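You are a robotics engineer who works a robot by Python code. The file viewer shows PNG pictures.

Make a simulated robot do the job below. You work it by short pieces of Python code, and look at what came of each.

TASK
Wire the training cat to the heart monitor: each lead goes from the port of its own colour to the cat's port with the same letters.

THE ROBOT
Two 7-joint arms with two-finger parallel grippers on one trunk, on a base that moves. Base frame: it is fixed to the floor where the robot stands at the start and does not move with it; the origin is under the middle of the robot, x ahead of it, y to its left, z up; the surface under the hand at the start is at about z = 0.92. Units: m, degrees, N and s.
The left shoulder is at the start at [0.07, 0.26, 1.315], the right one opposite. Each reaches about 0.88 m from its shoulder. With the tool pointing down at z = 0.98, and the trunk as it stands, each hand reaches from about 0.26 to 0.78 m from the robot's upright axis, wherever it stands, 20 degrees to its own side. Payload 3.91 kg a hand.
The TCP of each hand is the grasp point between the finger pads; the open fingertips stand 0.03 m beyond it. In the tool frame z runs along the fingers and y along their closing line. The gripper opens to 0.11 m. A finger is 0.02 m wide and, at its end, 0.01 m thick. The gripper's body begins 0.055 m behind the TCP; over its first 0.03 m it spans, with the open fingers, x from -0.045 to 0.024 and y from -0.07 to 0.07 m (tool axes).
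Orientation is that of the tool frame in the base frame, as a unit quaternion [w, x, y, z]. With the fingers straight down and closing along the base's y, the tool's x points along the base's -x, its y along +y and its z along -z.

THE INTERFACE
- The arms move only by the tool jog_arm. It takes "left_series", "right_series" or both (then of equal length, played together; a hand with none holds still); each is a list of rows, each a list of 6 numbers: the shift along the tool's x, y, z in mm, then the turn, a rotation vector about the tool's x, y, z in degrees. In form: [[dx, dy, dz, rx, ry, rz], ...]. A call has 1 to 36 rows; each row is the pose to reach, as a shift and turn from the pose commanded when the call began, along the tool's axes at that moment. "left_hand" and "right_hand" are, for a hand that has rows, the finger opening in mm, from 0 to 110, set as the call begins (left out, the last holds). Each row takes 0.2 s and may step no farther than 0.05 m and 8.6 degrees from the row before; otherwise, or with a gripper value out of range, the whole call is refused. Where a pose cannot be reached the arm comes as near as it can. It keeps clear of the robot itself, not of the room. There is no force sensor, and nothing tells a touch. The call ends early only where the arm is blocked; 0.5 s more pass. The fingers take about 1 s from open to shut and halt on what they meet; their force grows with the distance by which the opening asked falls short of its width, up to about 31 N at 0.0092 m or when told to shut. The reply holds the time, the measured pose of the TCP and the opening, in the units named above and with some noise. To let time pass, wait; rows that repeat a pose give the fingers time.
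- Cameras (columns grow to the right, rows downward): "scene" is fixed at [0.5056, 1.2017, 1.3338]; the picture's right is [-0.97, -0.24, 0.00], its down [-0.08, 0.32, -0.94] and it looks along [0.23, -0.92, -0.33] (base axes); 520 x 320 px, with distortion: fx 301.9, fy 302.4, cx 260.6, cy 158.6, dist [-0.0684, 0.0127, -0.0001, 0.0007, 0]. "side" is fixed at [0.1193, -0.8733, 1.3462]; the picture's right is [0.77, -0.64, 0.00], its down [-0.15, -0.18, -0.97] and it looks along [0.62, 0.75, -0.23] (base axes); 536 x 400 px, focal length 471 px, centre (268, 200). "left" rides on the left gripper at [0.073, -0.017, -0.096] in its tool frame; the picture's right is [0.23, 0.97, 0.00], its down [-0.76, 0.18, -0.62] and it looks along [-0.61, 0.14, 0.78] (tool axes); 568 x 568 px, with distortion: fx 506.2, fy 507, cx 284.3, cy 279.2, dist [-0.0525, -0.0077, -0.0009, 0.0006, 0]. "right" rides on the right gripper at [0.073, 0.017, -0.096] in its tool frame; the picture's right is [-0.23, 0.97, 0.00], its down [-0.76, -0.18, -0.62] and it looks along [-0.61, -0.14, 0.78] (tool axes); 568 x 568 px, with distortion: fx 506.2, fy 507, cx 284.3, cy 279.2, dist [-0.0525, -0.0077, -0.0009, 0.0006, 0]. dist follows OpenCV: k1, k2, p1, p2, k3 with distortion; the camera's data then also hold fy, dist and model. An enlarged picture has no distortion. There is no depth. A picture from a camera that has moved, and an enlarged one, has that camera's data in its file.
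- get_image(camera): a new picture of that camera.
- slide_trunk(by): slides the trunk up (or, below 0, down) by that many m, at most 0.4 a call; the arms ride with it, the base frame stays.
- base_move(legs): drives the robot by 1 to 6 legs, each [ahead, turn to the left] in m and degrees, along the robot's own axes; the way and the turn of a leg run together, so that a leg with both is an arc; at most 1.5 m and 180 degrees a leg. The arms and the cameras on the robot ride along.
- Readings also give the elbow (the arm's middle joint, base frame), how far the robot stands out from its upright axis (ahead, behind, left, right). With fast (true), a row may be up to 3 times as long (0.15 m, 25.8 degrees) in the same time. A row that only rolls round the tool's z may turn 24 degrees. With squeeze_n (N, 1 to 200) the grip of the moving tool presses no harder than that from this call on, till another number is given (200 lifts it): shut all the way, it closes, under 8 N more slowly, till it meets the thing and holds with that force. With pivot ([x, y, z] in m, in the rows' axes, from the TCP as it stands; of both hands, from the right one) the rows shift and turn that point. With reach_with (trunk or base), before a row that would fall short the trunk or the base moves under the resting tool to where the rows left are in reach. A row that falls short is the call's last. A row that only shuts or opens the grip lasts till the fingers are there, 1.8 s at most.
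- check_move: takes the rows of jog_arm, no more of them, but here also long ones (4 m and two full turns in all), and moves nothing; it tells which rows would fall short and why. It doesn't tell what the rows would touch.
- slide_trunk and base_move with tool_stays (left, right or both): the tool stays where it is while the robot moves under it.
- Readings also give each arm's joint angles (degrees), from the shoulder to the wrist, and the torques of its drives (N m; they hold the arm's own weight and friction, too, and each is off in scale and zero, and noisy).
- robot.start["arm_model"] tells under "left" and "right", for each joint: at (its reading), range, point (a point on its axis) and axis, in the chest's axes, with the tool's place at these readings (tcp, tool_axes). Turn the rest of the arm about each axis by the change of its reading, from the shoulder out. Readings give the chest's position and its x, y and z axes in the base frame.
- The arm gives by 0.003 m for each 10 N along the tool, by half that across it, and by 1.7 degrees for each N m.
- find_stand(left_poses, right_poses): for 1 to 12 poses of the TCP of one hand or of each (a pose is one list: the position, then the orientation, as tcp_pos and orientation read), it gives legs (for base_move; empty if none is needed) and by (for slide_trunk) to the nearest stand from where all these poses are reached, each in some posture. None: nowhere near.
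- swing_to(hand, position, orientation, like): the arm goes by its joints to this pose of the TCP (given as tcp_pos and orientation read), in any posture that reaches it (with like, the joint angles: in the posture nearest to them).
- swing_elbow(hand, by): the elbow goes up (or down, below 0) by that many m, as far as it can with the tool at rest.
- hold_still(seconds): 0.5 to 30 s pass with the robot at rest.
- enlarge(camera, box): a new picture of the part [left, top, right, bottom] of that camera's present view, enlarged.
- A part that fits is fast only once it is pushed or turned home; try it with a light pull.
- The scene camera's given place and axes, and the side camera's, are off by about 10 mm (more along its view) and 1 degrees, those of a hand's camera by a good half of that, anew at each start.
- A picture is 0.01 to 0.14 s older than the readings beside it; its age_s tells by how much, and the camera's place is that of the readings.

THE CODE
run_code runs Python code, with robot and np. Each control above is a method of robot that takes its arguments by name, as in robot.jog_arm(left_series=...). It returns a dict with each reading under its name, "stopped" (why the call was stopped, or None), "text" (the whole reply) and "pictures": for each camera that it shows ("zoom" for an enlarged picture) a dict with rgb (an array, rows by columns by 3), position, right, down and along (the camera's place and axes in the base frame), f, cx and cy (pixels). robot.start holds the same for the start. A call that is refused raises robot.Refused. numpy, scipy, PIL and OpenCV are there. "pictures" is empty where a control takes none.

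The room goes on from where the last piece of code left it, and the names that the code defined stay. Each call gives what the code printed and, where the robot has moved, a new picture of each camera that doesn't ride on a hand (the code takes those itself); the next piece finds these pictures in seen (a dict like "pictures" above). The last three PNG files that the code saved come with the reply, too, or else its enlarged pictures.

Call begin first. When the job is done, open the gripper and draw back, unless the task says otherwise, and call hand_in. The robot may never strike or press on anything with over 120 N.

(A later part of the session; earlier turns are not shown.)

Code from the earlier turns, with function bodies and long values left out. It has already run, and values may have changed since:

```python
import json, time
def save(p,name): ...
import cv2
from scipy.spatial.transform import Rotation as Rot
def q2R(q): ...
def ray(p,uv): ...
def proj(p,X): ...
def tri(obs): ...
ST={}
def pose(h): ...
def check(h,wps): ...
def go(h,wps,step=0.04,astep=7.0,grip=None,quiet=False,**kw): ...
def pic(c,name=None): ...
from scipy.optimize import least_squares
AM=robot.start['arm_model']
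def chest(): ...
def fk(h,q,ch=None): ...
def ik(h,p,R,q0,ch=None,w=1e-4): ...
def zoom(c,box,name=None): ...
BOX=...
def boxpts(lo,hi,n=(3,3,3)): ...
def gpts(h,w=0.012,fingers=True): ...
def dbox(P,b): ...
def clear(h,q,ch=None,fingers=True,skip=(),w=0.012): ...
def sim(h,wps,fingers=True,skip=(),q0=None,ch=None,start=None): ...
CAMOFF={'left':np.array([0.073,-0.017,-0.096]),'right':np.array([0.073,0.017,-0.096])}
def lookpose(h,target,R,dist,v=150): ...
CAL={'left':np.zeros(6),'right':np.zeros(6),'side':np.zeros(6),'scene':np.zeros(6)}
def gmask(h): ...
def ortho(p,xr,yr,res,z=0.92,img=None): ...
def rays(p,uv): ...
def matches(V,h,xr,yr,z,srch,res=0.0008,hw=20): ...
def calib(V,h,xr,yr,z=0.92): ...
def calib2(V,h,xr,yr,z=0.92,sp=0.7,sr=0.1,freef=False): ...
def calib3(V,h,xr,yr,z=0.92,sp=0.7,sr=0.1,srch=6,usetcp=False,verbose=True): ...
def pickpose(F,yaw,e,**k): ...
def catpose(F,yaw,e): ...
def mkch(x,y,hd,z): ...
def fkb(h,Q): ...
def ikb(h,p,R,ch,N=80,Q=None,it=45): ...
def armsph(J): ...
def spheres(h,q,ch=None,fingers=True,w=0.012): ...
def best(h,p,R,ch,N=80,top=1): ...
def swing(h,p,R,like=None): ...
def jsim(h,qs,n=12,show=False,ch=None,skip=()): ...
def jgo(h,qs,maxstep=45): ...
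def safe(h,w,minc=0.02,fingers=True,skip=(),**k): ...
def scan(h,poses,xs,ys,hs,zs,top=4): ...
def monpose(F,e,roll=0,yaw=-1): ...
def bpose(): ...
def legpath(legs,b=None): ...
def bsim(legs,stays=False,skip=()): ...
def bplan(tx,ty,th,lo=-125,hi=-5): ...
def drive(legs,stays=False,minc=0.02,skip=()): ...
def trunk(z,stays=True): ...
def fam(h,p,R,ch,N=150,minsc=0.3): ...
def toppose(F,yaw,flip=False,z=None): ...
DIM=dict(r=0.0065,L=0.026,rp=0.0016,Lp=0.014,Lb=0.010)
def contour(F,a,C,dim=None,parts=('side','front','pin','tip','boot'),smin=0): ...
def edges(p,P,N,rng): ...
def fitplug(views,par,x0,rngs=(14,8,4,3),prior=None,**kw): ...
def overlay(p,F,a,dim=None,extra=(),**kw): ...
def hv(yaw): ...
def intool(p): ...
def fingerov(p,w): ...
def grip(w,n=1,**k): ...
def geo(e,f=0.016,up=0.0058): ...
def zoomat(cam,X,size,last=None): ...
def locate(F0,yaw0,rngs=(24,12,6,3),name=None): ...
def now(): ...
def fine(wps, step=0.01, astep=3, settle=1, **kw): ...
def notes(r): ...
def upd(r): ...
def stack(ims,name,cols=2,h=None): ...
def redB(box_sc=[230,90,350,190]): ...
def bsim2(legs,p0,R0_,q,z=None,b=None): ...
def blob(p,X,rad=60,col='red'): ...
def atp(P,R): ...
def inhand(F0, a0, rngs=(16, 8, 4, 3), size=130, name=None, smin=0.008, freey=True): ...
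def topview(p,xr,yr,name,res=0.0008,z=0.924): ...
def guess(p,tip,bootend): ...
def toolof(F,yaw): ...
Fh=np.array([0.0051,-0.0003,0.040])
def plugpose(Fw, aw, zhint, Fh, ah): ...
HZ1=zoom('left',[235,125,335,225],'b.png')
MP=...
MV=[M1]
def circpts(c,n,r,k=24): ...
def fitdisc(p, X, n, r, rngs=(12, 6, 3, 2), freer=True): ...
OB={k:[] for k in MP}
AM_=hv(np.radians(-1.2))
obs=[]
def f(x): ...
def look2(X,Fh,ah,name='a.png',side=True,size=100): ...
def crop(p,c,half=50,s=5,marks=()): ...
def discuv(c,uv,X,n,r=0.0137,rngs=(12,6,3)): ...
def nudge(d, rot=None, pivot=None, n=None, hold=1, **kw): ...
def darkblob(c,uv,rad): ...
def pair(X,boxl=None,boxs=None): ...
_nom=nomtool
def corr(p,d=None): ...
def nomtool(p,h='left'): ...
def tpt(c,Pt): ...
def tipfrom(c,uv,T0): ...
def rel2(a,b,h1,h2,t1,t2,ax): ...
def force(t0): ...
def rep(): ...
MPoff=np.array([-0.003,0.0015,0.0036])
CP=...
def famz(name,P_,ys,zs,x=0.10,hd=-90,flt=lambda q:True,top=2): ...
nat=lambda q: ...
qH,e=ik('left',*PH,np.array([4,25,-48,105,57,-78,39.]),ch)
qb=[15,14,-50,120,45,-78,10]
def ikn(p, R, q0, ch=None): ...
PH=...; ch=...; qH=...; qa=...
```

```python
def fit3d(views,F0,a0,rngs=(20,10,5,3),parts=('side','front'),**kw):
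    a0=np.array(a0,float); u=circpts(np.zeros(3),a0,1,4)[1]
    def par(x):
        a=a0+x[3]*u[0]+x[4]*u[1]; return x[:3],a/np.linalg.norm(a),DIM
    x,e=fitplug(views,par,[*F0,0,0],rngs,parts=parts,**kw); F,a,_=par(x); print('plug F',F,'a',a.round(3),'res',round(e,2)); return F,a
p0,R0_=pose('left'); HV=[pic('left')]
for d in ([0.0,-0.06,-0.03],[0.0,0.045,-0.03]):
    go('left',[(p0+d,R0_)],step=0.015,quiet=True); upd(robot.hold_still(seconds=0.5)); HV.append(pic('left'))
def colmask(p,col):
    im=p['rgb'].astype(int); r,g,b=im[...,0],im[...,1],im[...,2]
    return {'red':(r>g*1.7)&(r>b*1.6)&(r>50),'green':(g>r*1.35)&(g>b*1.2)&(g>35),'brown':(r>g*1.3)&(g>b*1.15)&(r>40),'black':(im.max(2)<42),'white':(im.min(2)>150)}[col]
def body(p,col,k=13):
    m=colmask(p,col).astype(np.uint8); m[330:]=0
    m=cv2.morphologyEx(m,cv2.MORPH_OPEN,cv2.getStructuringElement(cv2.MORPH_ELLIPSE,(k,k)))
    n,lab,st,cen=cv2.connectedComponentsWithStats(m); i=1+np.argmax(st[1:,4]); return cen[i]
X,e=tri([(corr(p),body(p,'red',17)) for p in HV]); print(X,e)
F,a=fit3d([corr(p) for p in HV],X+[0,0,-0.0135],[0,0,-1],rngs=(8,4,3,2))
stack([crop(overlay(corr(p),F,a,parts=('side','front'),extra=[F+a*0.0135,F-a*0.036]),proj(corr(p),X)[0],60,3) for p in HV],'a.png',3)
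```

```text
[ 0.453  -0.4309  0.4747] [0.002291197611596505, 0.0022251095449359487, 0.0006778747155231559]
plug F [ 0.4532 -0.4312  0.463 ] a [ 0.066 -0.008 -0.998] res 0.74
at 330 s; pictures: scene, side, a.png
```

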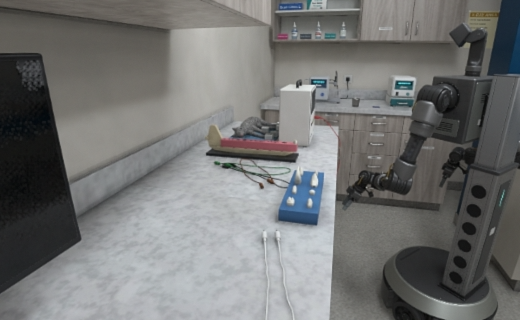

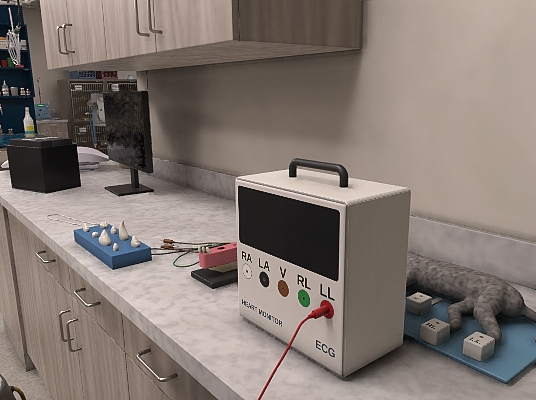

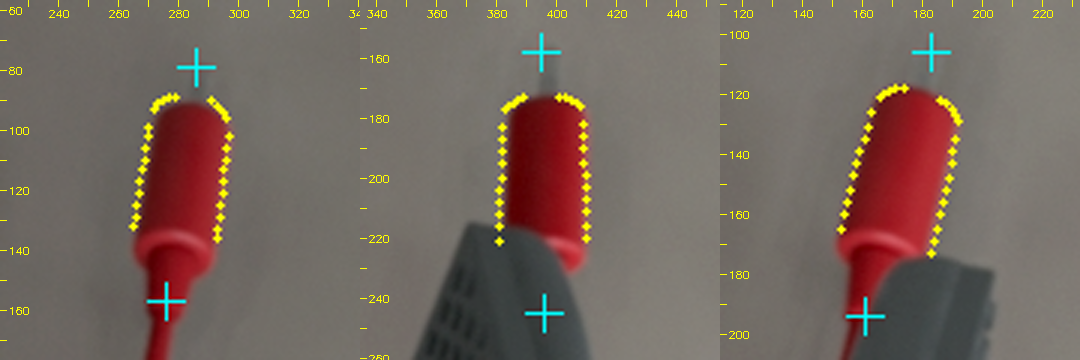

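```python
BOX.pop('hang'); BOX['under']=([0.475,-0.73,0],[1.2,2,0.86])
FhB,ahB=geo(31,f=0.016,up=0.0072)
def hangpose(F,a,back=0,dy=0): return plugpose(F+np.array([-back,dy,0]),a,[1,0,0],FhB,ahB)
HZ=[]
for dy in (0.02,-0.022,0):
    if not safe('left',[hangpose(F,a,0.03,dy)],minc=0.015,step=0.012,quiet=True): break
    upd(robot.hold_still(seconds=0.7)); HZ.append(corr(zoomat('left',F-a*0.012,120)))
F,a=fit3d(HZ,F,a,rngs=(30,14,6,3))
Fs,as_=fit3d(HZ[2:],F,a,rngs=(14,6,3),prior=lambda x:x[3:]/0.01)
stack([overlay(p,F,a,parts=('side','front'),extra=[F+a*0.0135,F-a*0.036]) for p in HZ],'a.png',3,380)
```

```text
sim: clear (0.045, 'under', 'grip') err 0.0 margin 32 q [ 10.   9. -39.  59.  35. -51.  55.]
sim: clear (0.045, 'under', 'grip') err 0.0 margin 28 q [ 15.   5. -41.  50.  35. -50.  57.]
sim: clear (0.045, 'under', 'grip') err 0.0 margin 30 q [ 12.   7. -40.  55.  35. -50.  55.]
plug F [ 0.462  -0.4307  0.4604] a [ 0.073  0.012 -0.997] res 0.69
plug F [ 0.4554 -0.4317  0.4616] a [ 0.073  0.009 -0.997] res 0.24
at 336 s; pictures: scene, side, a.png
```

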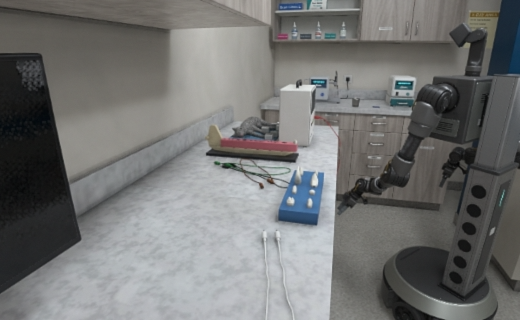

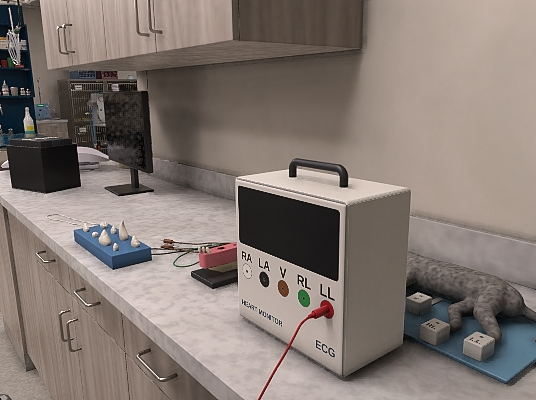

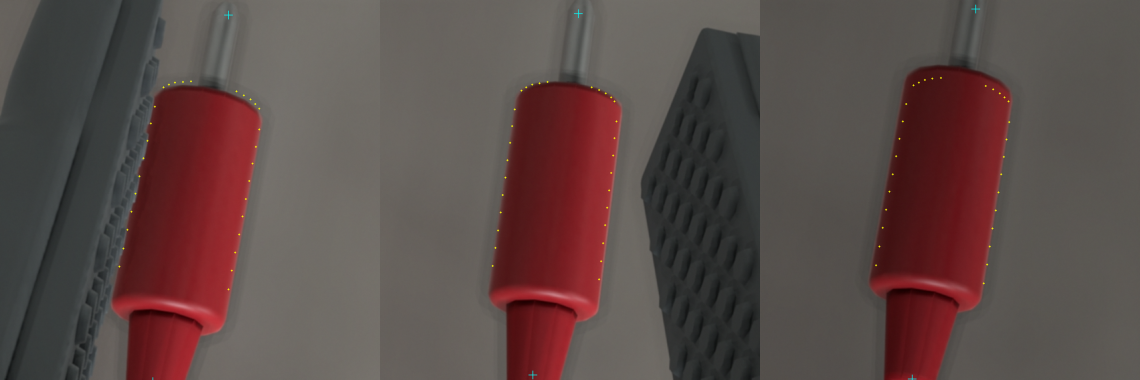

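```python
def usetcp(p):
    p=dict(p,**p['nomcam']) if 'nomcam' in p else dict(p); p.pop('nomcam',None)
    t,R=nomtool(p); p['position']=np.array(p['st']['left_tcp_pos'])+R@CAMOFF['left']; return corr(p)
for p in HV+HZ+MV: print(((nomtool(p)[0]-p['st']['left_tcp_pos'])*1000).round(1),np.degrees(Rot.from_matrix(nomtool(p)[1]@q2R(p['st']['left_orientation']).T).as_rotvec()).round(2))
fit3d([usetcp(p) for p in HZ],F,a,rngs=(20,10,6,3)); fit3d([usetcp(p) for p in HV],F,a,rngs=(8,4,3,2))
for k in('RL','LL'): print(k,tri([(usetcp(c),u) for c,u in OB[k]]),MP[k]+MPoff)
q=intool(HZ1); o,v1=ray(q,(181,372)); _,v2=ray(q,(402,405)); print('radius',np.linalg.norm(Fh-o)*np.sin(np.arccos(v1@v2)/2)*1000,o)
```

```text
[0.1 0.6 0.7] [-0.02  0.03  0.16]
[-1.   0.9 -0. ] [-0.09  0.09  0.17]
[ 0.8  0.6 -1. ] [-0.01  0.05  0.1 ]
[ 0.6 -0.4  2.7] [-0.02  0.07  0.1 ]
[ 0.9 -1.8  0.9] [-0.03  0.14 -0.05]
[ 1.  -0.  -1.4] [0.03 0.03 0.11]
[0.1 1.4 0.1] [ 0.13 -0.1   0.06]
[-0.5  1.4  1.5] [-0.04 -0.07  0.14]
[-0.5 -0.7 -1.2] [-0.08 -0.09  0.02]
plug F [ 0.4633 -0.4303  0.4579] a [ 0.058  0.01  -0.998] res 0.38
plug F [ 0.4513 -0.4321  0.4641] a [-0.064 -0.019 -0.998] res 0.51
RL (array([ 0.5945, -0.3848,  1.0249]), [0.00025184545243461337, 0.0005464525568729863, 0.00035989331311154]) [ 0.5928 -0.3846  1.0268]
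LL (array([ 0.5938, -0.4345,  1.025 ]), [0.00023612761453699994, 0.000526939875246613, 0.0003812722986005966]) [ 0.5918 -0.4346  1.0268]
radius 6.329091386211124 [ 0.0827 -0.0188 -0.1038]
at 336 s; pictures: none, as the robot has not moved
```

```python
DIM['r']=0.00635
MCAM=np.array([[0.2265,0.974,0],[-0.7607,0.177,-0.6242],[-0.608,0.1415,0.7812]]).T; U_,_,V_=np.linalg.svd(MCAM); MCAM=U_@V_
def fixpose(p):
    if p['cam']=='left':
        t,R=_nom(p); R2=q2R(ST['left_orientation']); R=Rot.from_rotvec(0.5*Rot.from_matrix(R2@R.T).as_rotvec()).as_matrix()@R
        p['position']=np.array(ST['left_tcp_pos'])+R@CAMOFF['left']; p['right'],p['down'],p['along']=(R@MCAM).T
    return p
def pic(c,name=None):
    p=robot.get_image(camera=c)['pictures'][c]; p['st']=dict(ST); p['cam']=c
    if name: save(p,name)
    return fixpose(p)
def zoom(c,box,name=None):
    p=robot.enlarge(camera=c,box=[int(round(b)) for b in box])['pictures']['zoom']; p['st']=dict(ST); p['cam']=c
    if name: save(p,name)
    return fixpose(p)
def now(): return pose('left')
def rest(s=0.5): upd(robot.hold_still(seconds=s))
def single(F,a,rngs=(20,10,5,3),size=120,sa=0.01,**kw):
    Z=corr(zoomat('left',F-a*0.010,size)); F,a=fit3d([Z],F,a,rngs=rngs,prior=lambda x:np.array([(np.array([*(x[3:]@circpts(np.zeros(3),a,1,4)[1][:2])])@ray(Z,(284,284))[1])/sa]),**kw)
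    t,R=nomtool(Z); print('  in tool',(R.T@(F-t)*1000).round(1),'angle',np.degrees(np.arctan2(*(R.T@a)[[0,2]])).round(1),'want',(FhB*1000).round(1))
    return F,a,overlay(Z,F,a,parts=('side','front'),extra=[F+a*0.0135,F-a*0.036])
rest(3)
a=np.array([0.03,0.005,-1.]); a/=np.linalg.norm(a)
F,a,im=single(Fs,a)
FhB,ahB=geo(31,f=0.016,up=0.0078)
grip(34,n=2); fine([hangpose(F,a,0.0)],step=0.005); rest(2)
F2,a2,im2=single(F,a)
stack([im,im2],'a.png',2,400)
```

```text
plug F [ 0.4498 -0.4322  0.4647] a [ 0.029  0.005 -1.   ] res 0.16
  in tool [-18.5   0.6  53.7] angle 33.2 want [ 4.4  0.  40. ]
fine err mm [1.1 1.5 0.7] deg [0.06 0.15 0.1 ] w 0.0338
plug F [ 0.4534 -0.4316  0.4639] a [ 0.032  0.005 -0.999] res 0.15
  in tool [ 3.6 -0.8 42.3] angle 30.6 want [ 4.9  0.  39.7]
at 344 s; pictures: scene, side, a.png
```

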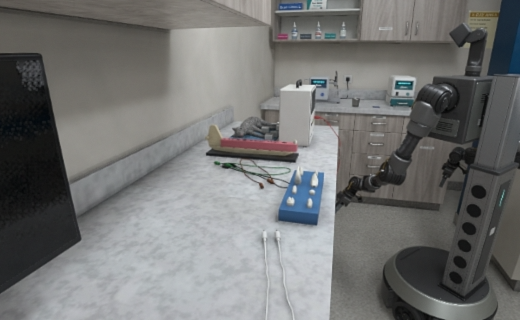

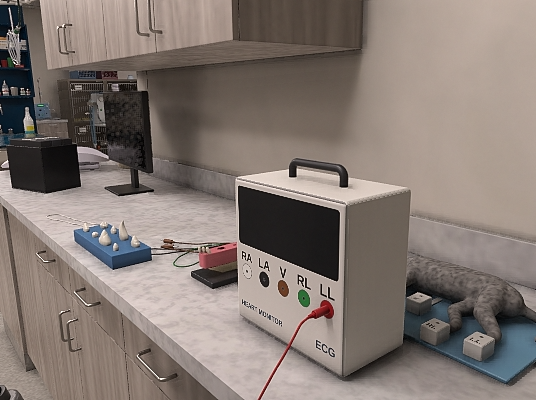

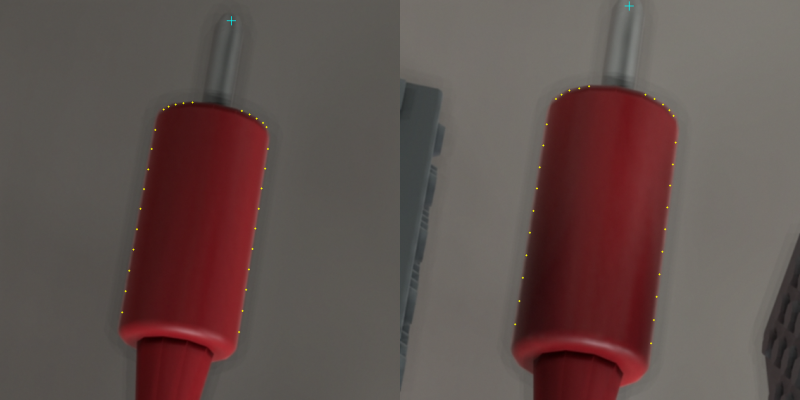

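```python
DIM['Lp']=0.014
R=now()[1]; nudge(R@np.array([-1.3,-0.8,2.6])); rest(1.5)
F3,a3,im=single(F2,a2)
print(grip(0,n=3,squeeze_n=6)); rest(0.5); print(grip(0,n=2,squeeze_n=200)); rest(0.5)
BL=[240,115,340,215]
HZ0=zoom('left',BL); stack([im,HZ0,zoom('left',[200,120,380,300])],'a.png',3,400)
```

```text
nudge [ 2.5 -0.8 -1.5] read [ 0.4 -1.2 -1. ] dtorque [ 0.5 -0.3  0.2 -0.3 -0.1  0.   0. ] w 0.0338
plug F [ 0.4518 -0.432   0.4642] a [ 0.036  0.005 -0.999] res 0.18
  in tool [ 4.6  0.1 40.1] angle 30.4 want [ 4.9  0.  39.7]
0.0124
0.0118
at 350 s; pictures: scene, side, a.png
```

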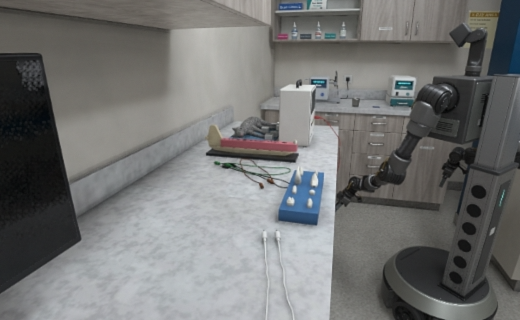

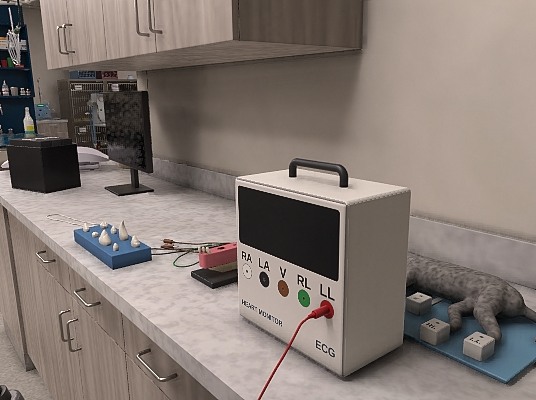

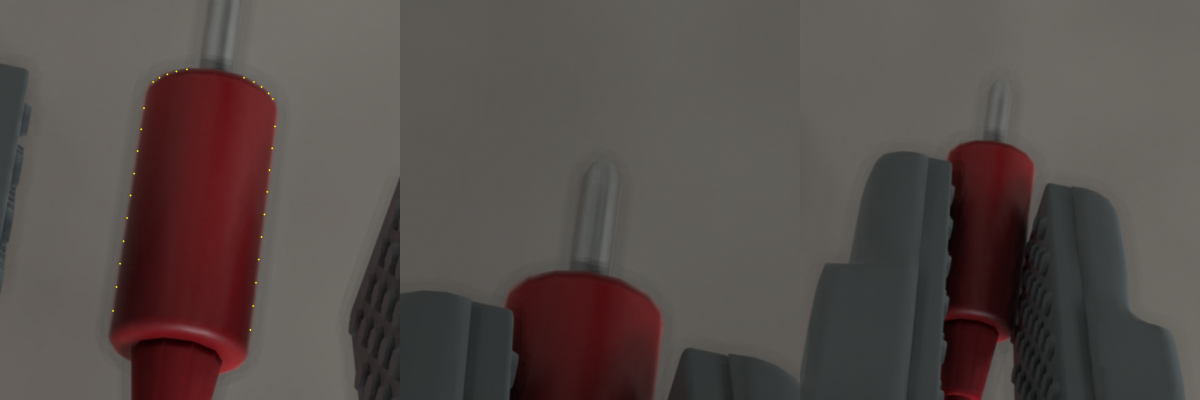

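```python
Fh=np.array([0.0046,0,0.0401]); ah=np.array([np.sin(np.radians(30.5)),0,np.cos(np.radians(30.5))])
p0,R0_=pose('left')
safe('left',[(p0+[-0.01,0,0.03],R0_),([0.36,-0.46,0.62],R0_)],minc=0.005,step=0.012)
trunk(1.42,stays=False)
CORN={'R':[np.array([0.585,-0.48]),np.array([0.752,-0.482])],'L':[np.array([0.59,-0.195]),np.array([0.755,-0.2])]}
def tether(P,port,side):
    A=MP[port]+MPoff-AM_*0.036; c1,c2=CORN[side]; s=-1 if side=='R' else 1; xy=P[:,:2]
    cr=lambda u,v:u[0]*v[:,1]-u[1]*v[:,0]
    d0=np.linalg.norm(xy-A[:2],axis=1); d1=np.linalg.norm(c1-A[:2])+np.linalg.norm(xy-c1,axis=1); d2=np.linalg.norm(c1-A[:2])+np.linalg.norm(c2-c1)+np.linalg.norm(xy-c2,axis=1)
    d=np.where((s*cr(c1-A[:2],xy-c1)<0)&(xy[:,0]>c1[0]),np.where((s*(xy[:,1]-c2[1])<0)&(xy[:,0]>c2[0]),d2,d1),d0)
    return np.hypot(d,P[:,2]-A[2])
GP=gpts('left',0.013)[::2]
def evalb(Q,B,skip=()):
    # Q: joints, B: x,y,heading,z
    p,R,J,_=fkb('left',Q); S,r=armsph(J); G=p[:,None]+np.einsum('nij,kj->nki',R,np.vstack([GP,[0,0,-0.125],[0.012,0,0.055]]))
    L=np.concatenate([S,G],1); rr=np.r_[r,np.zeros(len(GP)),0.038,0]
    selfc=(dbox(L[:,3:].reshape(-1,3),([-0.28,-0.16,-1.0],[0.13,0.16,0.15])).reshape(len(Q),-1)-rr[3:]).min(1)
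    C=Rot.from_euler('z',B[:,2:3],degrees=True).as_matrix(); o=np.c_[B[:,0],B[:,1],B[:,3]]
    W=np.einsum('nij,nkj->nki',C,L)+o[:,None]
    cl=np.array([(dbox(W.reshape(-1,3),b).reshape(len(Q),-1)-rr).min(1) for k,b in BOX.items() if k not in skip+('stool','rear')])
    return np.einsum('nij,nj->ni',C,p)+o,C@R,cl,selfc
def stair(Qs,Bs,m=5):
    # arm move at base k (Qs[k] -> Qs[k+1]), then ride from Bs[k] to Bs[k+1]
    Q=[];B=[];t=np.linspace(0,1,m+1)[1:,None]
    for k in range(len(Bs)):
        Q.append(Qs[k]+(Qs[k+1]-Qs[k])*t);B.append(np.tile(Bs[k],(m,1)))
        if k+1<len(Bs): Q.append(np.tile(Qs[k+1],(m,1)));B.append(Bs[k]+(Bs[k+1]-Bs[k])*t)
    return np.vstack(Q),np.vstack(B)
def plan(Bs,qG,extra,init=None,cmin=0.05,m=5,skip=(),q0=None,show=True):
    Bs=np.array(Bs,float); q0=np.array(ST['left_joint angles'] if q0 is None else q0,float); qG=np.array(qG,float); n=len(Bs)-1; rg=np.array(AM['left']['range'])
    x0=np.array([q0+(qG-q0)*(k+1)/(n+1) for k in range(n)]) if init is None else np.array(init,float)
    def f(x):
        Qs=np.vstack([q0,x.reshape(n,7),qG]); Q,B=stair(Qs,Bs,m); p,R,cl,sc_=evalb(Q,B,skip)
        return np.r_[np.diff(Qs,axis=0).ravel()/60,np.maximum(0,cmin-cl).ravel()/0.008,np.maximum(0,0.04-sc_)/0.01,extra(p,R),np.maximum(0,12-np.minimum(x.reshape(n,7)-rg[:,0],rg[:,1]-x.reshape(n,7))).ravel()/3]
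    s=least_squares(f,x0.ravel(),x_scale=10,max_nfev=60,diff_step=None); Qs=np.vstack([q0,s.x.reshape(n,7),qG]); Q,B=stair(Qs,Bs,10); p,R,cl,sc_=evalb(Q,B,skip)
    names=[k for k in BOX if k not in skip+('stool','rear')]
    print('cost',round(s.cost,2),'clear',cl.min().round(3),names[cl.min(1).argmin()],'self',sc_.min().round(3))
    if show:
        for i in range(9,len(Q),10): print('  ',B[i].round(2),Q[i].round(0),p[i].round(2),'z',R[i][:,2].round(1),'x',R[i][:,0].round(1))
    return Qs,p,R,cl.min()
def tethx(port,side,lim=0.42):
    A=MP[port]-AM_*0.05
    def ex(p,R):
        d=(A-p)[:,:2]; d/=np.linalg.norm(d,axis=1)[:,None]
        return np.r_[np.maximum(0,tether(p,port,side)-lim)/0.015,np.maximum(0,R[:,2,2]+0.45)/0.15,np.maximum(0,(R[:,:2,0]*d).sum(1)+0.2)/0.3,np.maximum(0,0.16-np.linalg.norm(p-A,axis=1))/0.03]
    return ex
b=bpose(); d=(0.10-b[0])/np.cos(np.radians(b[2])); e_=b[:2]+d*hv(np.radians(b[2]))[:2]; print(d,e_)
Bs=[[*b,1.42],[*(b[:2]+e_)/2,b[2],1.42],[*e_,b[2],1.42],[*e_,-68,1.42],[*e_,-90,1.42]]
PG=plugpose([0.76,-0.60,1.06],[0,0,-1],-hv(np.radians(-60)),Fh,ah)
qG=ikn(*PG,[-9,98,-75,82,-36,29,-71],mkch(*Bs[-1])); print(qG)
t=time.time(); Qs,p,R,c=plan(Bs,qG,tethx('LL','R')); print(tether(p,'LL','R').max(),time.time()-t)
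```

```text
sim: clear (0.026, 'under', 'grip') err 0.0 margin 21 q [ 21.  17. -69.  83.  63. -85.  47.]
left p [ 0.3621 -0.4605  0.62  ] z [ 0.538  0.003 -0.843] x [-0.843  0.003 -0.538] w 0.0118 q [20.3, 15.9, -66.9, 82.5, 66.1, -83.7, 42.9] elbow [0.2498, -0.1905, 0.8343] t 352.9
chest [-0.1352, -0.2786, 1.4189]
left p [ 0.3626 -0.4588  0.8591] z [ 0.538  0.006 -0.843] x [-0.843  0.002 -0.538] w 0.0118 q [20.5, 16.5, -67.3, 82.9, 64.6, -84.1, 44.7] elbow [0.254, -0.1881, 1.0737] t 356.5
0.3368763037192421 [ 0.1    -0.5164]
[ -5.2477 108.5441 -54.1222  95.032  -58.3017  29.2024 -66.5073]
cost 118.71 clear 0.004 mon self 0.074
   [ -0.14  -0.28 -45.6    1.42] [-31.  67. -60. 132.  72. -20.  31.] [ 0.35 -0.17  1.02] z [ 0.7 -0.6 -0.5] x [-0.4  0.3 -0.9]
   [ -0.02  -0.4  -45.6    1.42] [-31.  67. -60. 132.  72. -20.  31.] [ 0.47 -0.29  1.02] z [ 0.7 -0.6 -0.5] x [-0.4  0.3 -0.9]
   [ -0.02  -0.4  -45.6    1.42] [   6.  111. -135.  118.   72.   52.  -51.] [ 0.38 -0.09  1.19] z [-0.  -0.9 -0.5] x [ 1.  -0.1  0.1]
   [  0.1   -0.52 -45.6    1.42] [   6.  111. -135.  118.   72.   52.  -51.] [ 0.49 -0.21  1.19] z [-0.  -0.9 -0.5] x [ 1.  -0.1  0.1]
   [  0.1   -0.52 -45.6    1.42] [  9.  95. -79.  53.  -6.  88.  62.] [ 0.75 -0.13  1.1 ] z [-0.4 -0.7 -0.7] x [-0.4  0.8 -0.6]
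   [  0.1   -0.52 -68.     1.42] [  9.  95. -79.  53.  -6.  88.  62.] [ 0.85 -0.41  1.1 ] z [-0.6 -0.5 -0.7] x [-0.   0.8 -0.6]
   [  0.1   -0.52 -68.     1.42] [ 117.   85. -134.  109.  -72.   27.   14.] [ 0.66 -0.62  1.11] z [-0.5 -0.  -0.9] x [ 0.8  0.2 -0.5]
   [  0.1   -0.52 -90.     1.42] [ 117.   85. -134.  109.  -72.   27.   14.] [ 0.58 -0.82  1.11] z [-0.5  0.2 -0.9] x [ 0.9 -0.1 -0.5]
   [  0.1   -0.52 -90.     1.42] [ -5. 109. -54.  95. -58.  29. -67.] [ 0.77 -0.61  1.1 ] z [-0.3  0.4 -0.9] x [ 0.4 -0.7 -0.5]
0.5491603931947209 4.504644393920898
at 356 s; pictures: scene, side
```

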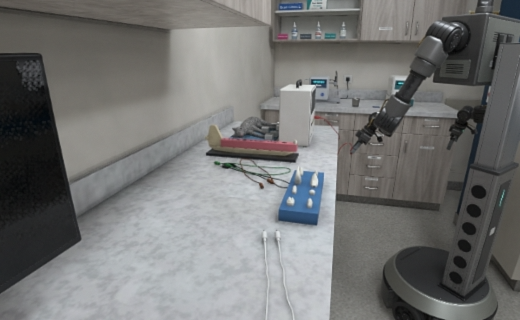

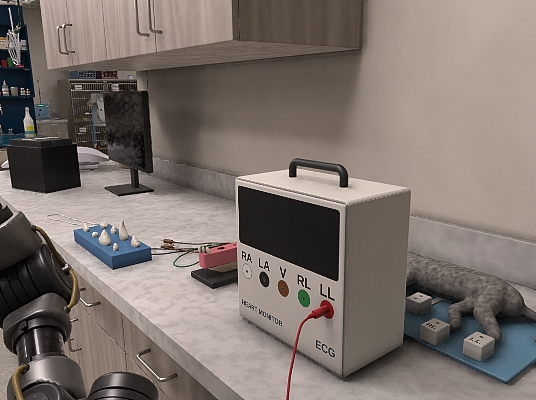

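```python
def tethx(port,side,lim=0.42,skipn=5):
    A=MP[port]-AM_*0.05
    def ex(p,R):
        d=(A-p)[:,:2]; d/=np.linalg.norm(d,axis=1)[:,None]
        sd_=np.maximum(0,p[skipn:,1]+0.54) if side=='R' else np.maximum(0,-0.15-p[skipn:,1])
        return np.r_[np.maximum(0,tether(p,port,side)-lim)/0.015,np.maximum(0,R[:,2,2]+0.45)/0.15,np.maximum(0,(R[:,:2,0]*d).sum(1)+0.2)/0.4,sd_/0.015]
    return ex
best_=None
for init in ([[70,20,-100,90,0,-50,20],[90,30,-120,115,-40,-20,-30],[100,60,-130,115,-55,10,-60],[60,95,-110,110,-55,20,-70]],
             [[60,10,-80,90,20,-60,30],[70,30,-110,120,0,-50,-20],[50,70,-100,120,-20,-10,-60],[10,100,-70,110,-40,15,-70]]):
    Qs,p,R,c=plan(Bs,qG,tethx('LL','R'),init=init); print(tether(p,'LL','R').max())
```

```text
cost 12.63 clear 0.047 counter self 0.111
   [ -0.14  -0.28 -45.6    1.42] [  88.   13. -135.   76.  -12.    5.  -19.] [ 0.35 -0.68  1.  ] z [-0.2 -0.5 -0.8] x [ 0.7 -0.6  0.2]
   [ -0.02  -0.4  -45.6    1.42] [  88.   13. -135.   76.  -12.    5.  -19.] [ 0.47 -0.8   1.  ] z [-0.2 -0.5 -0.8] x [ 0.7 -0.6  0.2]
   [ -0.02  -0.4  -45.6    1.42] [  84.   30. -118.   99.  -25.   19.  -29.] [ 0.36 -0.67  1.05] z [-0.6 -0.3 -0.7] x [ 0.5 -0.8 -0.1]
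   [  0.1   -0.52 -45.6    1.42] [  84.   30. -118.   99.  -25.   19.  -29.] [ 0.48 -0.79  1.05] z [-0.6 -0.3 -0.7] x [ 0.5 -0.8 -0.1]
   [  0.1   -0.52 -45.6    1.42] [  78.   51. -100.  114.  -43.   27.  -43.] [ 0.49 -0.68  1.11] z [-0.7 -0.3 -0.6] x [ 0.4 -0.9 -0.1]
   [  0.1   -0.52 -68.     1.42] [  78.   51. -100.  114.  -43.   27.  -43.] [ 0.4  -0.81  1.11] z [-0.8  0.  -0.6] x [ 0.  -1.  -0.1]
   [  0.1   -0.52 -68.     1.42] [ 47.  77. -80. 112. -55.  29. -57.] [ 0.53 -0.65  1.04] z [-0.8 -0.  -0.6] x [ 0.3 -0.9 -0.3]
   [  0.1   -0.52 -90.     1.42] [ 47.  77. -80. 112. -55.  29. -57.] [ 0.45 -0.8   1.04] z [-0.7  0.3 -0.6] x [-0.1 -1.  -0.3]
   [  0.1   -0.52 -90.     1.42] [ -5. 109. -54.  95. -58.  29. -67.] [ 0.77 -0.61  1.1 ] z [-0.3  0.4 -0.9] x [ 0.4 -0.7 -0.5]
0.4283648278809566
cost 9.04 clear 0.046 mon self 0.115
   [ -0.14  -0.28 -45.6    1.42] [  74.   28. -126.  125.   36.  -58.   96.] [ 0.22 -0.6   1.12] z [ 0.1 -0.9 -0.4] x [-0.5  0.3 -0.8]
   [ -0.02  -0.4  -45.6    1.42] [  74.   28. -126.  125.   36.  -58.   96.] [ 0.34 -0.72  1.12] z [ 0.1 -0.9 -0.4] x [-0.5  0.3 -0.8]
   [ -0.02  -0.4  -45.6    1.42] [  97.   69. -108.  103.  -19.   10.    1.] [ 0.66 -0.59  1.25] z [-0.  -0.9 -0.5] x [ 1.   0.  -0.1]
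   [  0.1   -0.52 -45.6    1.42] [  97.   69. -108.  103.  -19.   10.    1.] [ 0.78 -0.71  1.25] z [-0.  -0.9 -0.5] x [ 1.   0.  -0.1]
   [  0.1   -0.52 -45.6    1.42] [ 73.  74. -86. 116. -39.  15. -49.] [ 0.65 -0.63  1.15] z [-0.3 -0.7 -0.7] x [ 0.7 -0.6  0.3]
   [  0.1   -0.52 -68.     1.42] [ 73.  74. -86. 116. -39.  15. -49.] [ 0.56 -0.83  1.15] z [-0.6 -0.5 -0.7] x [ 0.4 -0.9  0.3]
   [  0.1   -0.52 -68.     1.42] [ 36.  90. -69. 106. -49.  19. -68.] [ 0.67 -0.61  1.03] z [-0.4 -0.2 -0.9] x [ 0.5 -0.9 -0. ]
   [  0.1   -0.52 -90.     1.42] [ 36.  90. -69. 106. -49.  19. -68.] [ 0.6  -0.82  1.03] z [-0.5 -0.  -0.9] x [ 0.1 -1.  -0. ]
   [  0.1   -0.52 -90.     1.42] [ -5. 109. -54.  95. -58.  29. -67.] [ 0.77 -0.61  1.1 ] z [-0.3  0.4 -0.9] x [ 0.4 -0.7 -0.5]
0.42104765508546194
at 356 s; pictures: none, as the robot has not moved
```

```python
QR=Qs.copy()
def tl(port,side): return tether(pose('left')[0][None],port,side)[0].round(3)
ims=[]
ok=jgo('left',[QR[1]],45); ims.append(pic('side')); print(tl('LL','R'))
ok=ok and drive([[0.168,0]]); print(tl('LL','R'))
ok=ok and jgo('left',[QR[2]],45); ims.append(pic('side')); print(tl('LL','R'))
b=bpose(); ok=ok and drive([[float((0.10-b[0])/np.cos(np.radians(b[2]))),0]]); print(tl('LL','R'))
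stack(ims,'a.png',2,330)
```

```text
left p [ 0.2253 -0.6016  1.1203] z [ 0.087 -0.893 -0.442] x [-0.551  0.326 -0.768] w 0.0118 q [70.4, 29.9, -119.7, 125.4, 31.4, -57.2, 94.2] elbow [0.4372, -0.2554, 1.2943] t 359.7
0.382
legs [[0.168, 0.0]]
bsim (0.033, 'mon', 'upper', 'L', -46) end [ -0.018  -0.396 -45.5  ] err 0 q [  70.   30. -120.  125.   31.  -57.   94.]
base [ -0.0176  -0.4005 -44.9   ] [-0.0173, -0.399, 1.4213]
left p [ 0.347  -0.7192  1.1196] z [ 0.094 -0.891 -0.444] x [-0.554  0.323 -0.767] w 0.0118 q [70.4, 29.8, -119.6, 125.3, 31.2, -57.3, 94.3] elbow [0.5563, -0.3711, 1.2945] t 361.8
0.366
left p [ 0.6614 -0.5865  1.2514] z [-0.006 -0.869 -0.494] x [ 0.992  0.056 -0.111] w 0.0118 q [95.2, 68.9, -105.6, 102.6, -19.4, 10.2, 0.8] elbow [0.5743, -0.1366, 1.4293] t 366.1
0.291
legs [[0.166, 0.0]]
bsim (0.046, 'mon', 'grip', 'L', -45) end [  0.1    -0.518 -44.9  ] err 0 q [  95.   69. -106.  103.  -19.   10.    1.]
base [  0.1001  -0.514  -44.8   ] [0.0975, -0.5143, 1.4238]
left p [ 0.7786 -0.7003  1.2534] z [-0.005 -0.869 -0.494] x [ 0.992  0.057 -0.112] w 0.0118 q [95.3, 68.9, -105.6, 102.6, -19.4, 10.1, 0.9] elbow [0.6894, -0.2556, 1.43] t 368.6
0.415
at 369 s; pictures: scene, side, a.png
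```

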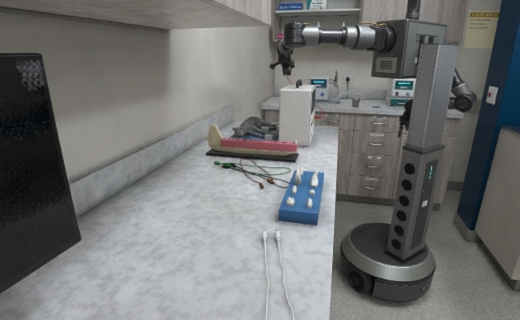

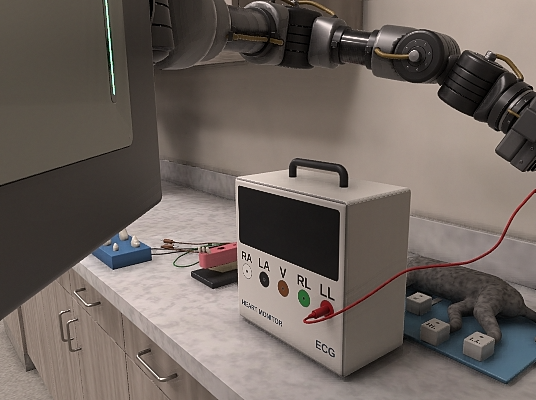

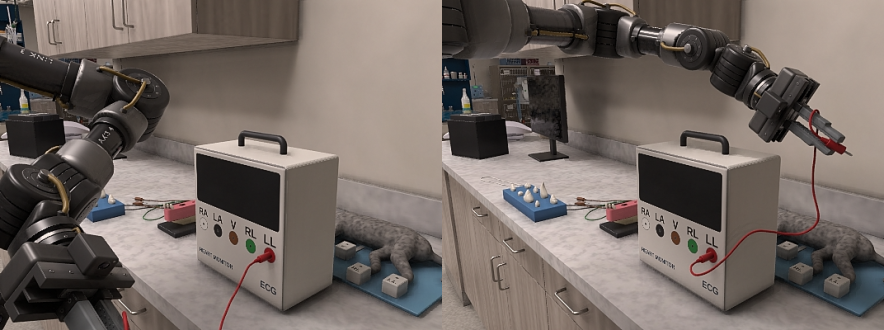

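```python
b=bpose(); Bs=[[b[0],b[1],h_,1.42] for h_ in (b[2],-60,-75,-90)]
PG=plugpose([0.76,-0.60,1.07],[0,0,-1],-hv(np.radians(-60)),Fh,ah)
qG=ikn(*PG,[-9,98,-75,82,-36,29,-71],mkch(*Bs[-1]))
Qs,p,R,c=plan(Bs,qG,tethx('LL','R',0.36,0),init=[QR[3],(QR[3]+QR[4])/2,QR[4]]); print(tether(p[10:],'LL','R').max())
def runplan(Qs,Bs,port,side,maxstep=45):
    for k in range(len(Bs)):
        if not jgo('left',[Qs[k+1]],maxstep): return False
        if k+1<len(Bs):
            b=bpose(); n=np.array(Bs[k+1]); turn=abs(n[2]-Bs[k][2])>1
            leg=[0,float(n[2]-b[2])] if turn else [float((n[:2]-b[:2])@hv(np.radians(b[2]))[:2]),0]
            if not drive([leg],minc=0.015): return False
        if port: print('   tether',tl(port,side))
    return True
if c>0.03 and tether(p[10:],'LL','R').max()<0.385: runplan(Qs,Bs,'LL','R'); pic('left','a.png')
```

```text
cost 1.01 clear 0.049 mon self 0.18
   [  0.1   -0.51 -44.8    1.42] [ 78.  66. -96. 130. -43.  23. -17.] [ 0.48 -0.6   1.16] z [-0.7 -0.4 -0.6] x [ 0.6 -0.7 -0.3]
   [  0.1   -0.51 -60.     1.42] [ 78.  66. -96. 130. -43.  23. -17.] [ 0.44 -0.69  1.16] z [-0.8 -0.2 -0.6] x [ 0.4 -0.8 -0.3]
   [  0.1   -0.51 -60.     1.42] [ 55.  83. -78. 118. -49.  25. -34.] [ 0.58 -0.63  1.1 ] z [-0.6 -0.3 -0.7] x [ 0.7 -0.7 -0.3]
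   [  0.1   -0.51 -75.     1.42] [ 55.  83. -78. 118. -49.  25. -34.] [ 0.53 -0.75  1.1 ] z [-0.7 -0.2 -0.7] x [ 0.5 -0.8 -0.3]
   [  0.1   -0.51 -75.     1.42] [ 25.  96. -66. 107. -54.  28. -51.] [ 0.66 -0.59  1.05] z [-0.5  0.  -0.8] x [ 0.6 -0.7 -0.4]
   [  0.1   -0.51 -90.     1.42] [ 25.  96. -66. 107. -54.  28. -51.] [ 0.62 -0.73  1.05] z [-0.5  0.2 -0.8] x [ 0.4 -0.8 -0.4]
   [  0.1   -0.51 -90.     1.42] [ -5. 110. -54.  96. -58.  30. -66.] [ 0.77 -0.61  1.11] z [-0.3  0.4 -0.9] x [ 0.4 -0.7 -0.5]
0.3245728955524368
left p [ 0.4761 -0.5995  1.1612] z [-0.708 -0.349 -0.614] x [ 0.638 -0.689 -0.344] w 0.0118 q [80.1, 66.0, -97.5, 130.9, -42.6, 23.2, -15.8] elbow [0.6941, -0.2715, 1.3823] t 372.6
legs [[0.0, -15.2]]
bsim (0.05, 'mon', 'grip', 'L', -45) end [  0.1    -0.514 -60.   ] err 0 q [ 80.  66. -98. 131. -43.  23. -16.]
base [  0.099   -0.5146 -60.1   ] [0.0997, -0.514, 1.4203]
left p [ 0.4408 -0.6953  1.1599] z [-0.774 -0.153 -0.615] x [ 0.436 -0.832 -0.341] w 0.0118 q [80.0, 66.0, -97.4, 130.8, -42.6, 23.1, -15.8] elbow [0.7364, -0.4341, 1.387] t 374.2
   tether 0.315
left p [ 0.5806 -0.6302  1.1015] z [-0.628 -0.326 -0.707] x [ 0.671 -0.686 -0.281] w 0.0118 q [59.7, 83.5, -82.3, 118.6, -48.3, 25.5, -33.8] elbow [0.7154, -0.3177, 1.3814] t 375.9
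legs [[0.0, -14.9]]
bsim (0.051, 'handle', 'fore', 'L', -60) end [  0.099  -0.515 -75.   ] err 0 q [ 60.  84. -82. 119. -48.  26. -34.]
base [  0.0965  -0.5169 -75.1   ] [0.099, -0.5153, 1.4157]
left p [ 0.5333 -0.7508  1.1013] z [-0.691 -0.154 -0.706] x [ 0.471 -0.837 -0.279] w 0.0118 q [59.6, 83.4, -82.4, 118.6, -48.2, 25.4, -33.8] elbow [0.7428, -0.4846, 1.3815] t 377.5
   tether 0.326
left p [ 0.658  -0.5873  1.0432] z [-0.546  0.024 -0.837] x [ 0.586 -0.704 -0.402] w 0.0118 q [28.6, 96.0, -69.0, 106.4, -54.4, 27.4, -51.3] elbow [0.7354, -0.4223, 1.43] t 379.5
legs [[0.0, -14.9]]
bsim (0.057, 'mon', 'grip', 'L', -75) end [  0.096  -0.517 -90.   ] err 0 q [ 29.  96. -69. 106. -54.  27. -51.]
base [  0.0998  -0.5106 -89.8   ] [0.0987, -0.5155, 1.4162]
left p [ 0.6199 -0.7279  1.0429] z [-0.523  0.164 -0.837] x [ 0.388 -0.828 -0.404] w 0.0118 q [28.6, 96.0, -69.0, 106.5, -54.4, 27.4, -51.2] elbow [0.7418, -0.5905, 1.4325] t 381.0
   tether 0.301
left p [ 0.768  -0.6156  1.1021] z [-0.257  0.445 -0.858] x [ 0.429 -0.743 -0.514] w 0.0118 q [-5.4, 109.4, -53.2, 95.2, -59.3, 30.2, -66.7] elbow [0.7224, -0.611, 1.5198] t 382.8
   tether 0.292
at 383 s; pictures: scene, side, a.png
```

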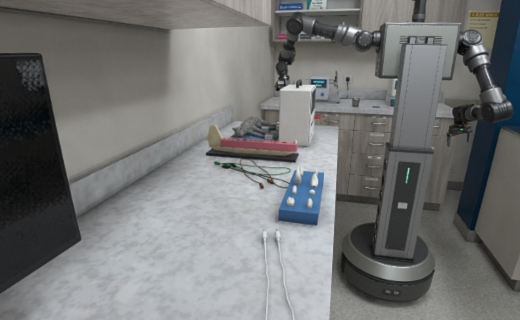

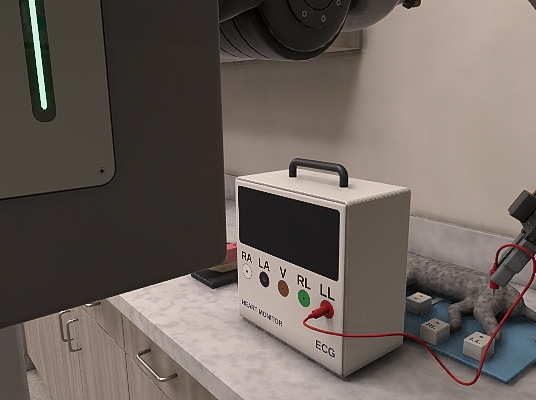

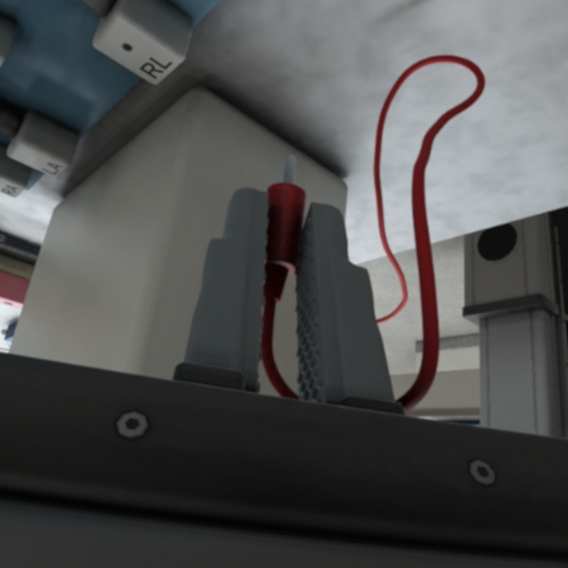

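```python
DN=np.array([0,0,-1.]); ZHc=-hv(np.radians(-60))
CP['LL']=np.array([0.786,-0.577,0.966])
safe('left',[plugpose(CP['LL']+[0,0,0.045],DN,ZHc,Fh,ah)],step=0.012,minc=0.01); rest(1)
a=zoom('left',[215,40,365,190]); b=zoom('side',[440,285,536,357]); stack([a,b],'a.png',2,450); pic('left','b.png')
```

```text
sim: clear (0.051, 'legs', 'grip') err 0.0 margin 26 q [ -9. 102. -54.  85. -57.  29. -73.]
left p [ 0.7937 -0.5897  1.0487] z [-0.249  0.435 -0.865] x [ 0.437 -0.747 -0.501] w 0.0118 q [-8.5, 102.3, -55.7, 85.6, -55.9, 28.6, -71.6] elbow [0.7335, -0.6115, 1.4669] t 385.0
at 386 s; pictures: scene, side, a.png, b.png
```

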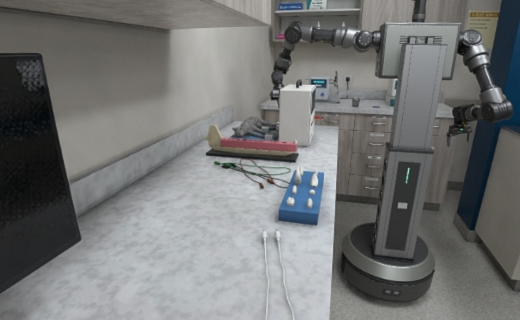

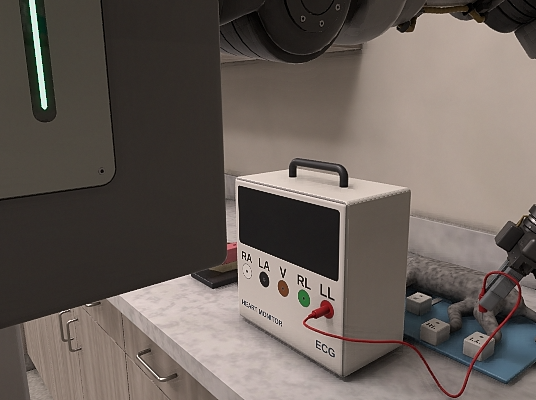

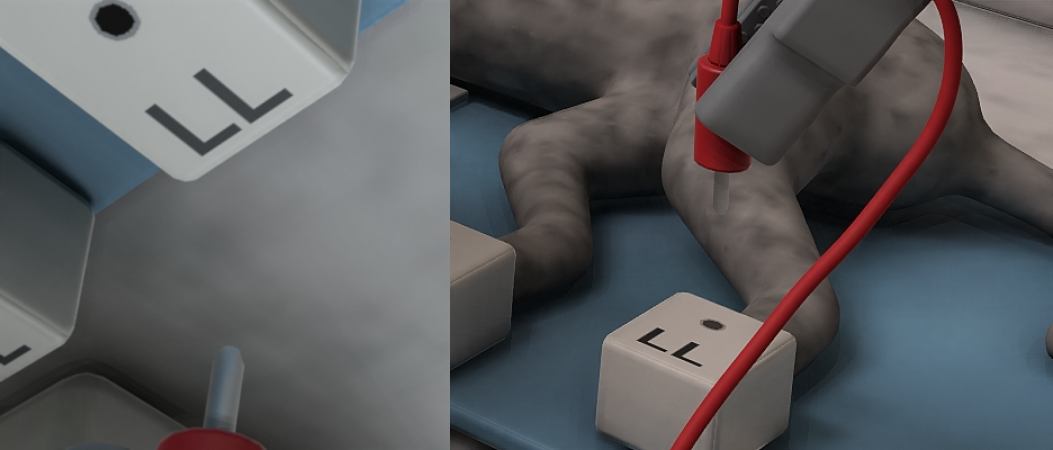

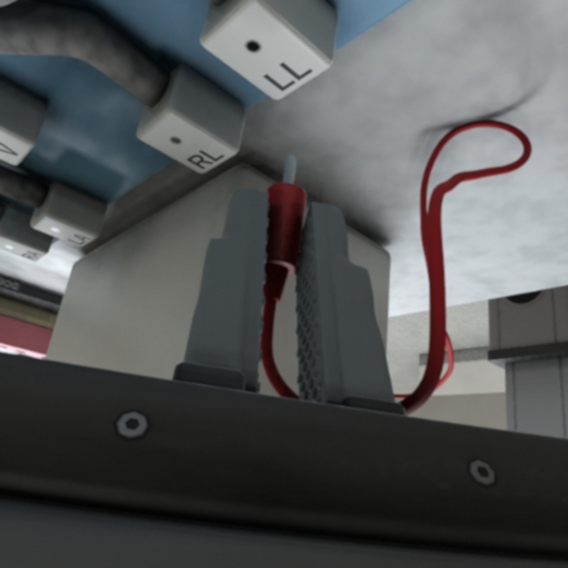

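```python
for k in MP: MP[k]=MP[k]+MPoff
MPoff=np.zeros(3)
obs=[(p,X+np.array([-0.003,0.0015,0.0036]),u) for p,X,u in obs]
def f(x): return np.r_[np.concatenate([(proj(corr(p,x),X)[0]-u)*(471/p['f'])*(3 if p['f']>600 else 1) for p,X,u in obs])/0.5,x[:3]/np.radians(1),x[3:]/[0.01,0.01,0.02]]
for p,X,u in obs: p['cam']='side'
a=corr(a); Th=tipfrom(a,(290,442.5),Fh+ah*0.014); print('Th',Th*1000,(Fh+ah*0.014)*1000)
obs.append((b,tpt(a,Th),np.array([240.4,187.5])))
s=least_squares(f,np.zeros(6),x_scale=1e-2); CAL['side']=s.x; print(np.degrees(s.x[:3]),s.x[3:]*1000,s.fun.round(1))
b=corr(b); h1=darkblob(a,(144,25),40)[0]; h2=darkblob(b,(233,288),16)[0]; print(h1,h2)
al,lat=rel2(a,b,h1,h2,(290,442.5),(240.4,187.5),DN)
t,R=nomtool(a); Tw=t+R@Th; Hw=Tw+(DN*al+lat)/1000; print('hole',Hw)
Fw=tri([(a,(290,442.5)),(b,(240.4,187.5))])[0]-R@ah*0.014
def fitside(b,Fw,aw,R,name=None,**kw):
    def par(x):
        a_=Rot.from_rotvec(R[:,1]*x[3]).apply(aw); return Fw+x[0]*b['right']+x[1]*b['down']+x[2]*ray(b,proj(b,Fw)[0])[1],a_,DIM
    x,e=fitplug([b],par,[0,0,0,0],(8,4,3,2),prior=lambda x:np.array([x[2]/0.002]),parts=('side','front'),**kw); F,a_,_=par(x)
    at=R.T@a_; print('angle in hand',np.degrees(np.arctan2(at[0],at[2])).round(1),'res',round(e,2),x[:3]*1000); return at,overlay(b,F,a_,parts=('side','front'),extra=[F+a_*0.014,F-a_*0.036])
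at,im=fitside(b,Fw,R@ah,R)
stack([crop(im,(240,110),100,2.5)],'a.png',1)
```

```text
Th [12.4547  0.0701 52.4911] [11.7055  0.     52.1628]
[-0.628   0.1401  1.4539] [-1.2916 -6.2746  0.4353] [-0.6 -0.6  0.4  0.1  0.1  0.3  0.2  0.4  0.2  0.5  0.   0.2 -0.6  0.1  1.5 -0.1 -0.6  0. ]
[144.0346  24.728 ] [233.0246 288.2295]
hole-tip: along 40.82 lateral [18.1   7.59  0.  ] skew 0.18 0.02
hole [ 0.8044 -0.5687  0.9558]
angle in hand 32.4 res 0.14 [-0.759   0.428   0.1155]
at 386 s; pictures: a.png
```

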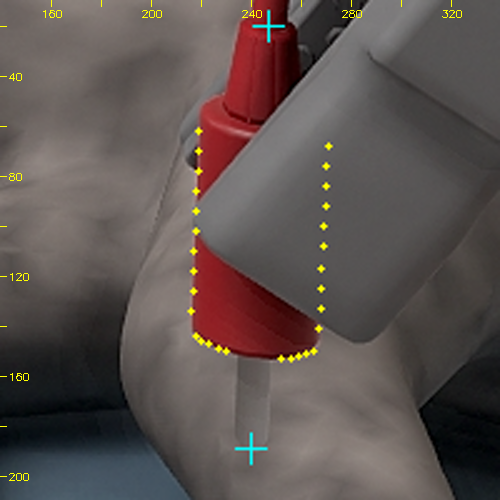

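```python
ah=np.array([np.sin(np.radians(32.4)),0,np.cos(np.radians(32.4))]); Fh=Th-ah*0.014
CP['LL']=Hw.copy()
for k in ('RA','LA','V','RL'): CP[k][2]=0.956
BOX['legs']=([0.785,-0.6,0.92],[0.92,-0.25,0.956])
fine([plugpose(Hw+[0,0,0.028],DN,ZHc,Fh,ah)]); fine([plugpose(Hw+[0,0,0.0185],DN,ZHc,Fh,ah)],step=0.004); rest(0.7)
u=proj(corr(pic('side')),Hw)[0]; BS=[round(u[0])-30,round(u[1])-28,round(u[0])+30,round(u[1])+17]; BL=[240,105,340,205]
def measure(Hw,Th,ax,n=None,r1=55,r2=18,tipS=None):
    a,b=pair(None,BL,BS); t1=proj(a,tpt(a,Th))[0]; t2=proj(b,tpt(a,Th))[0]+SOFF if tipS is None else np.array(tipS,float)
    h1=darkblob(a,proj(a,Hw)[0],r1)[0]; h2=darkblob(b,proj(b,Hw)[0]+SOFF,r2)[0]; print('own',t1.round(1),h1.round(1),'side',t2.round(1),h2.round(1))
    stack([crop(a,t1+[5,-20],100,2.5,[h1,t1]),crop(b,(h2+t2)/2,50,5,[h2,t2])],'a.png')
    return (a,b,h1,h2,t1,t2),rel2(a,b,h1,h2,t1,t2,ax)
SOFF=np.zeros(2)
m,(al,lat)=measure(Hw,Th,DN)
```

```text
fine err mm [-0.9 -1.5  0.5] deg [-0.22 -0.22 -0.09] w 0.0118
fine err mm [-0.3  0.8 -0.2] deg [ 0.14  0.41 -0.1 ] w 0.0118
own [293.4 293.6] [315.2 244.5] side [268.3 225.6] [274.8 246.5]
hole-tip: along 3.16 lateral [-0.21 -1.39  0.  ] skew 0.27 0.0
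at 389 s; pictures: scene, side, a.png
```

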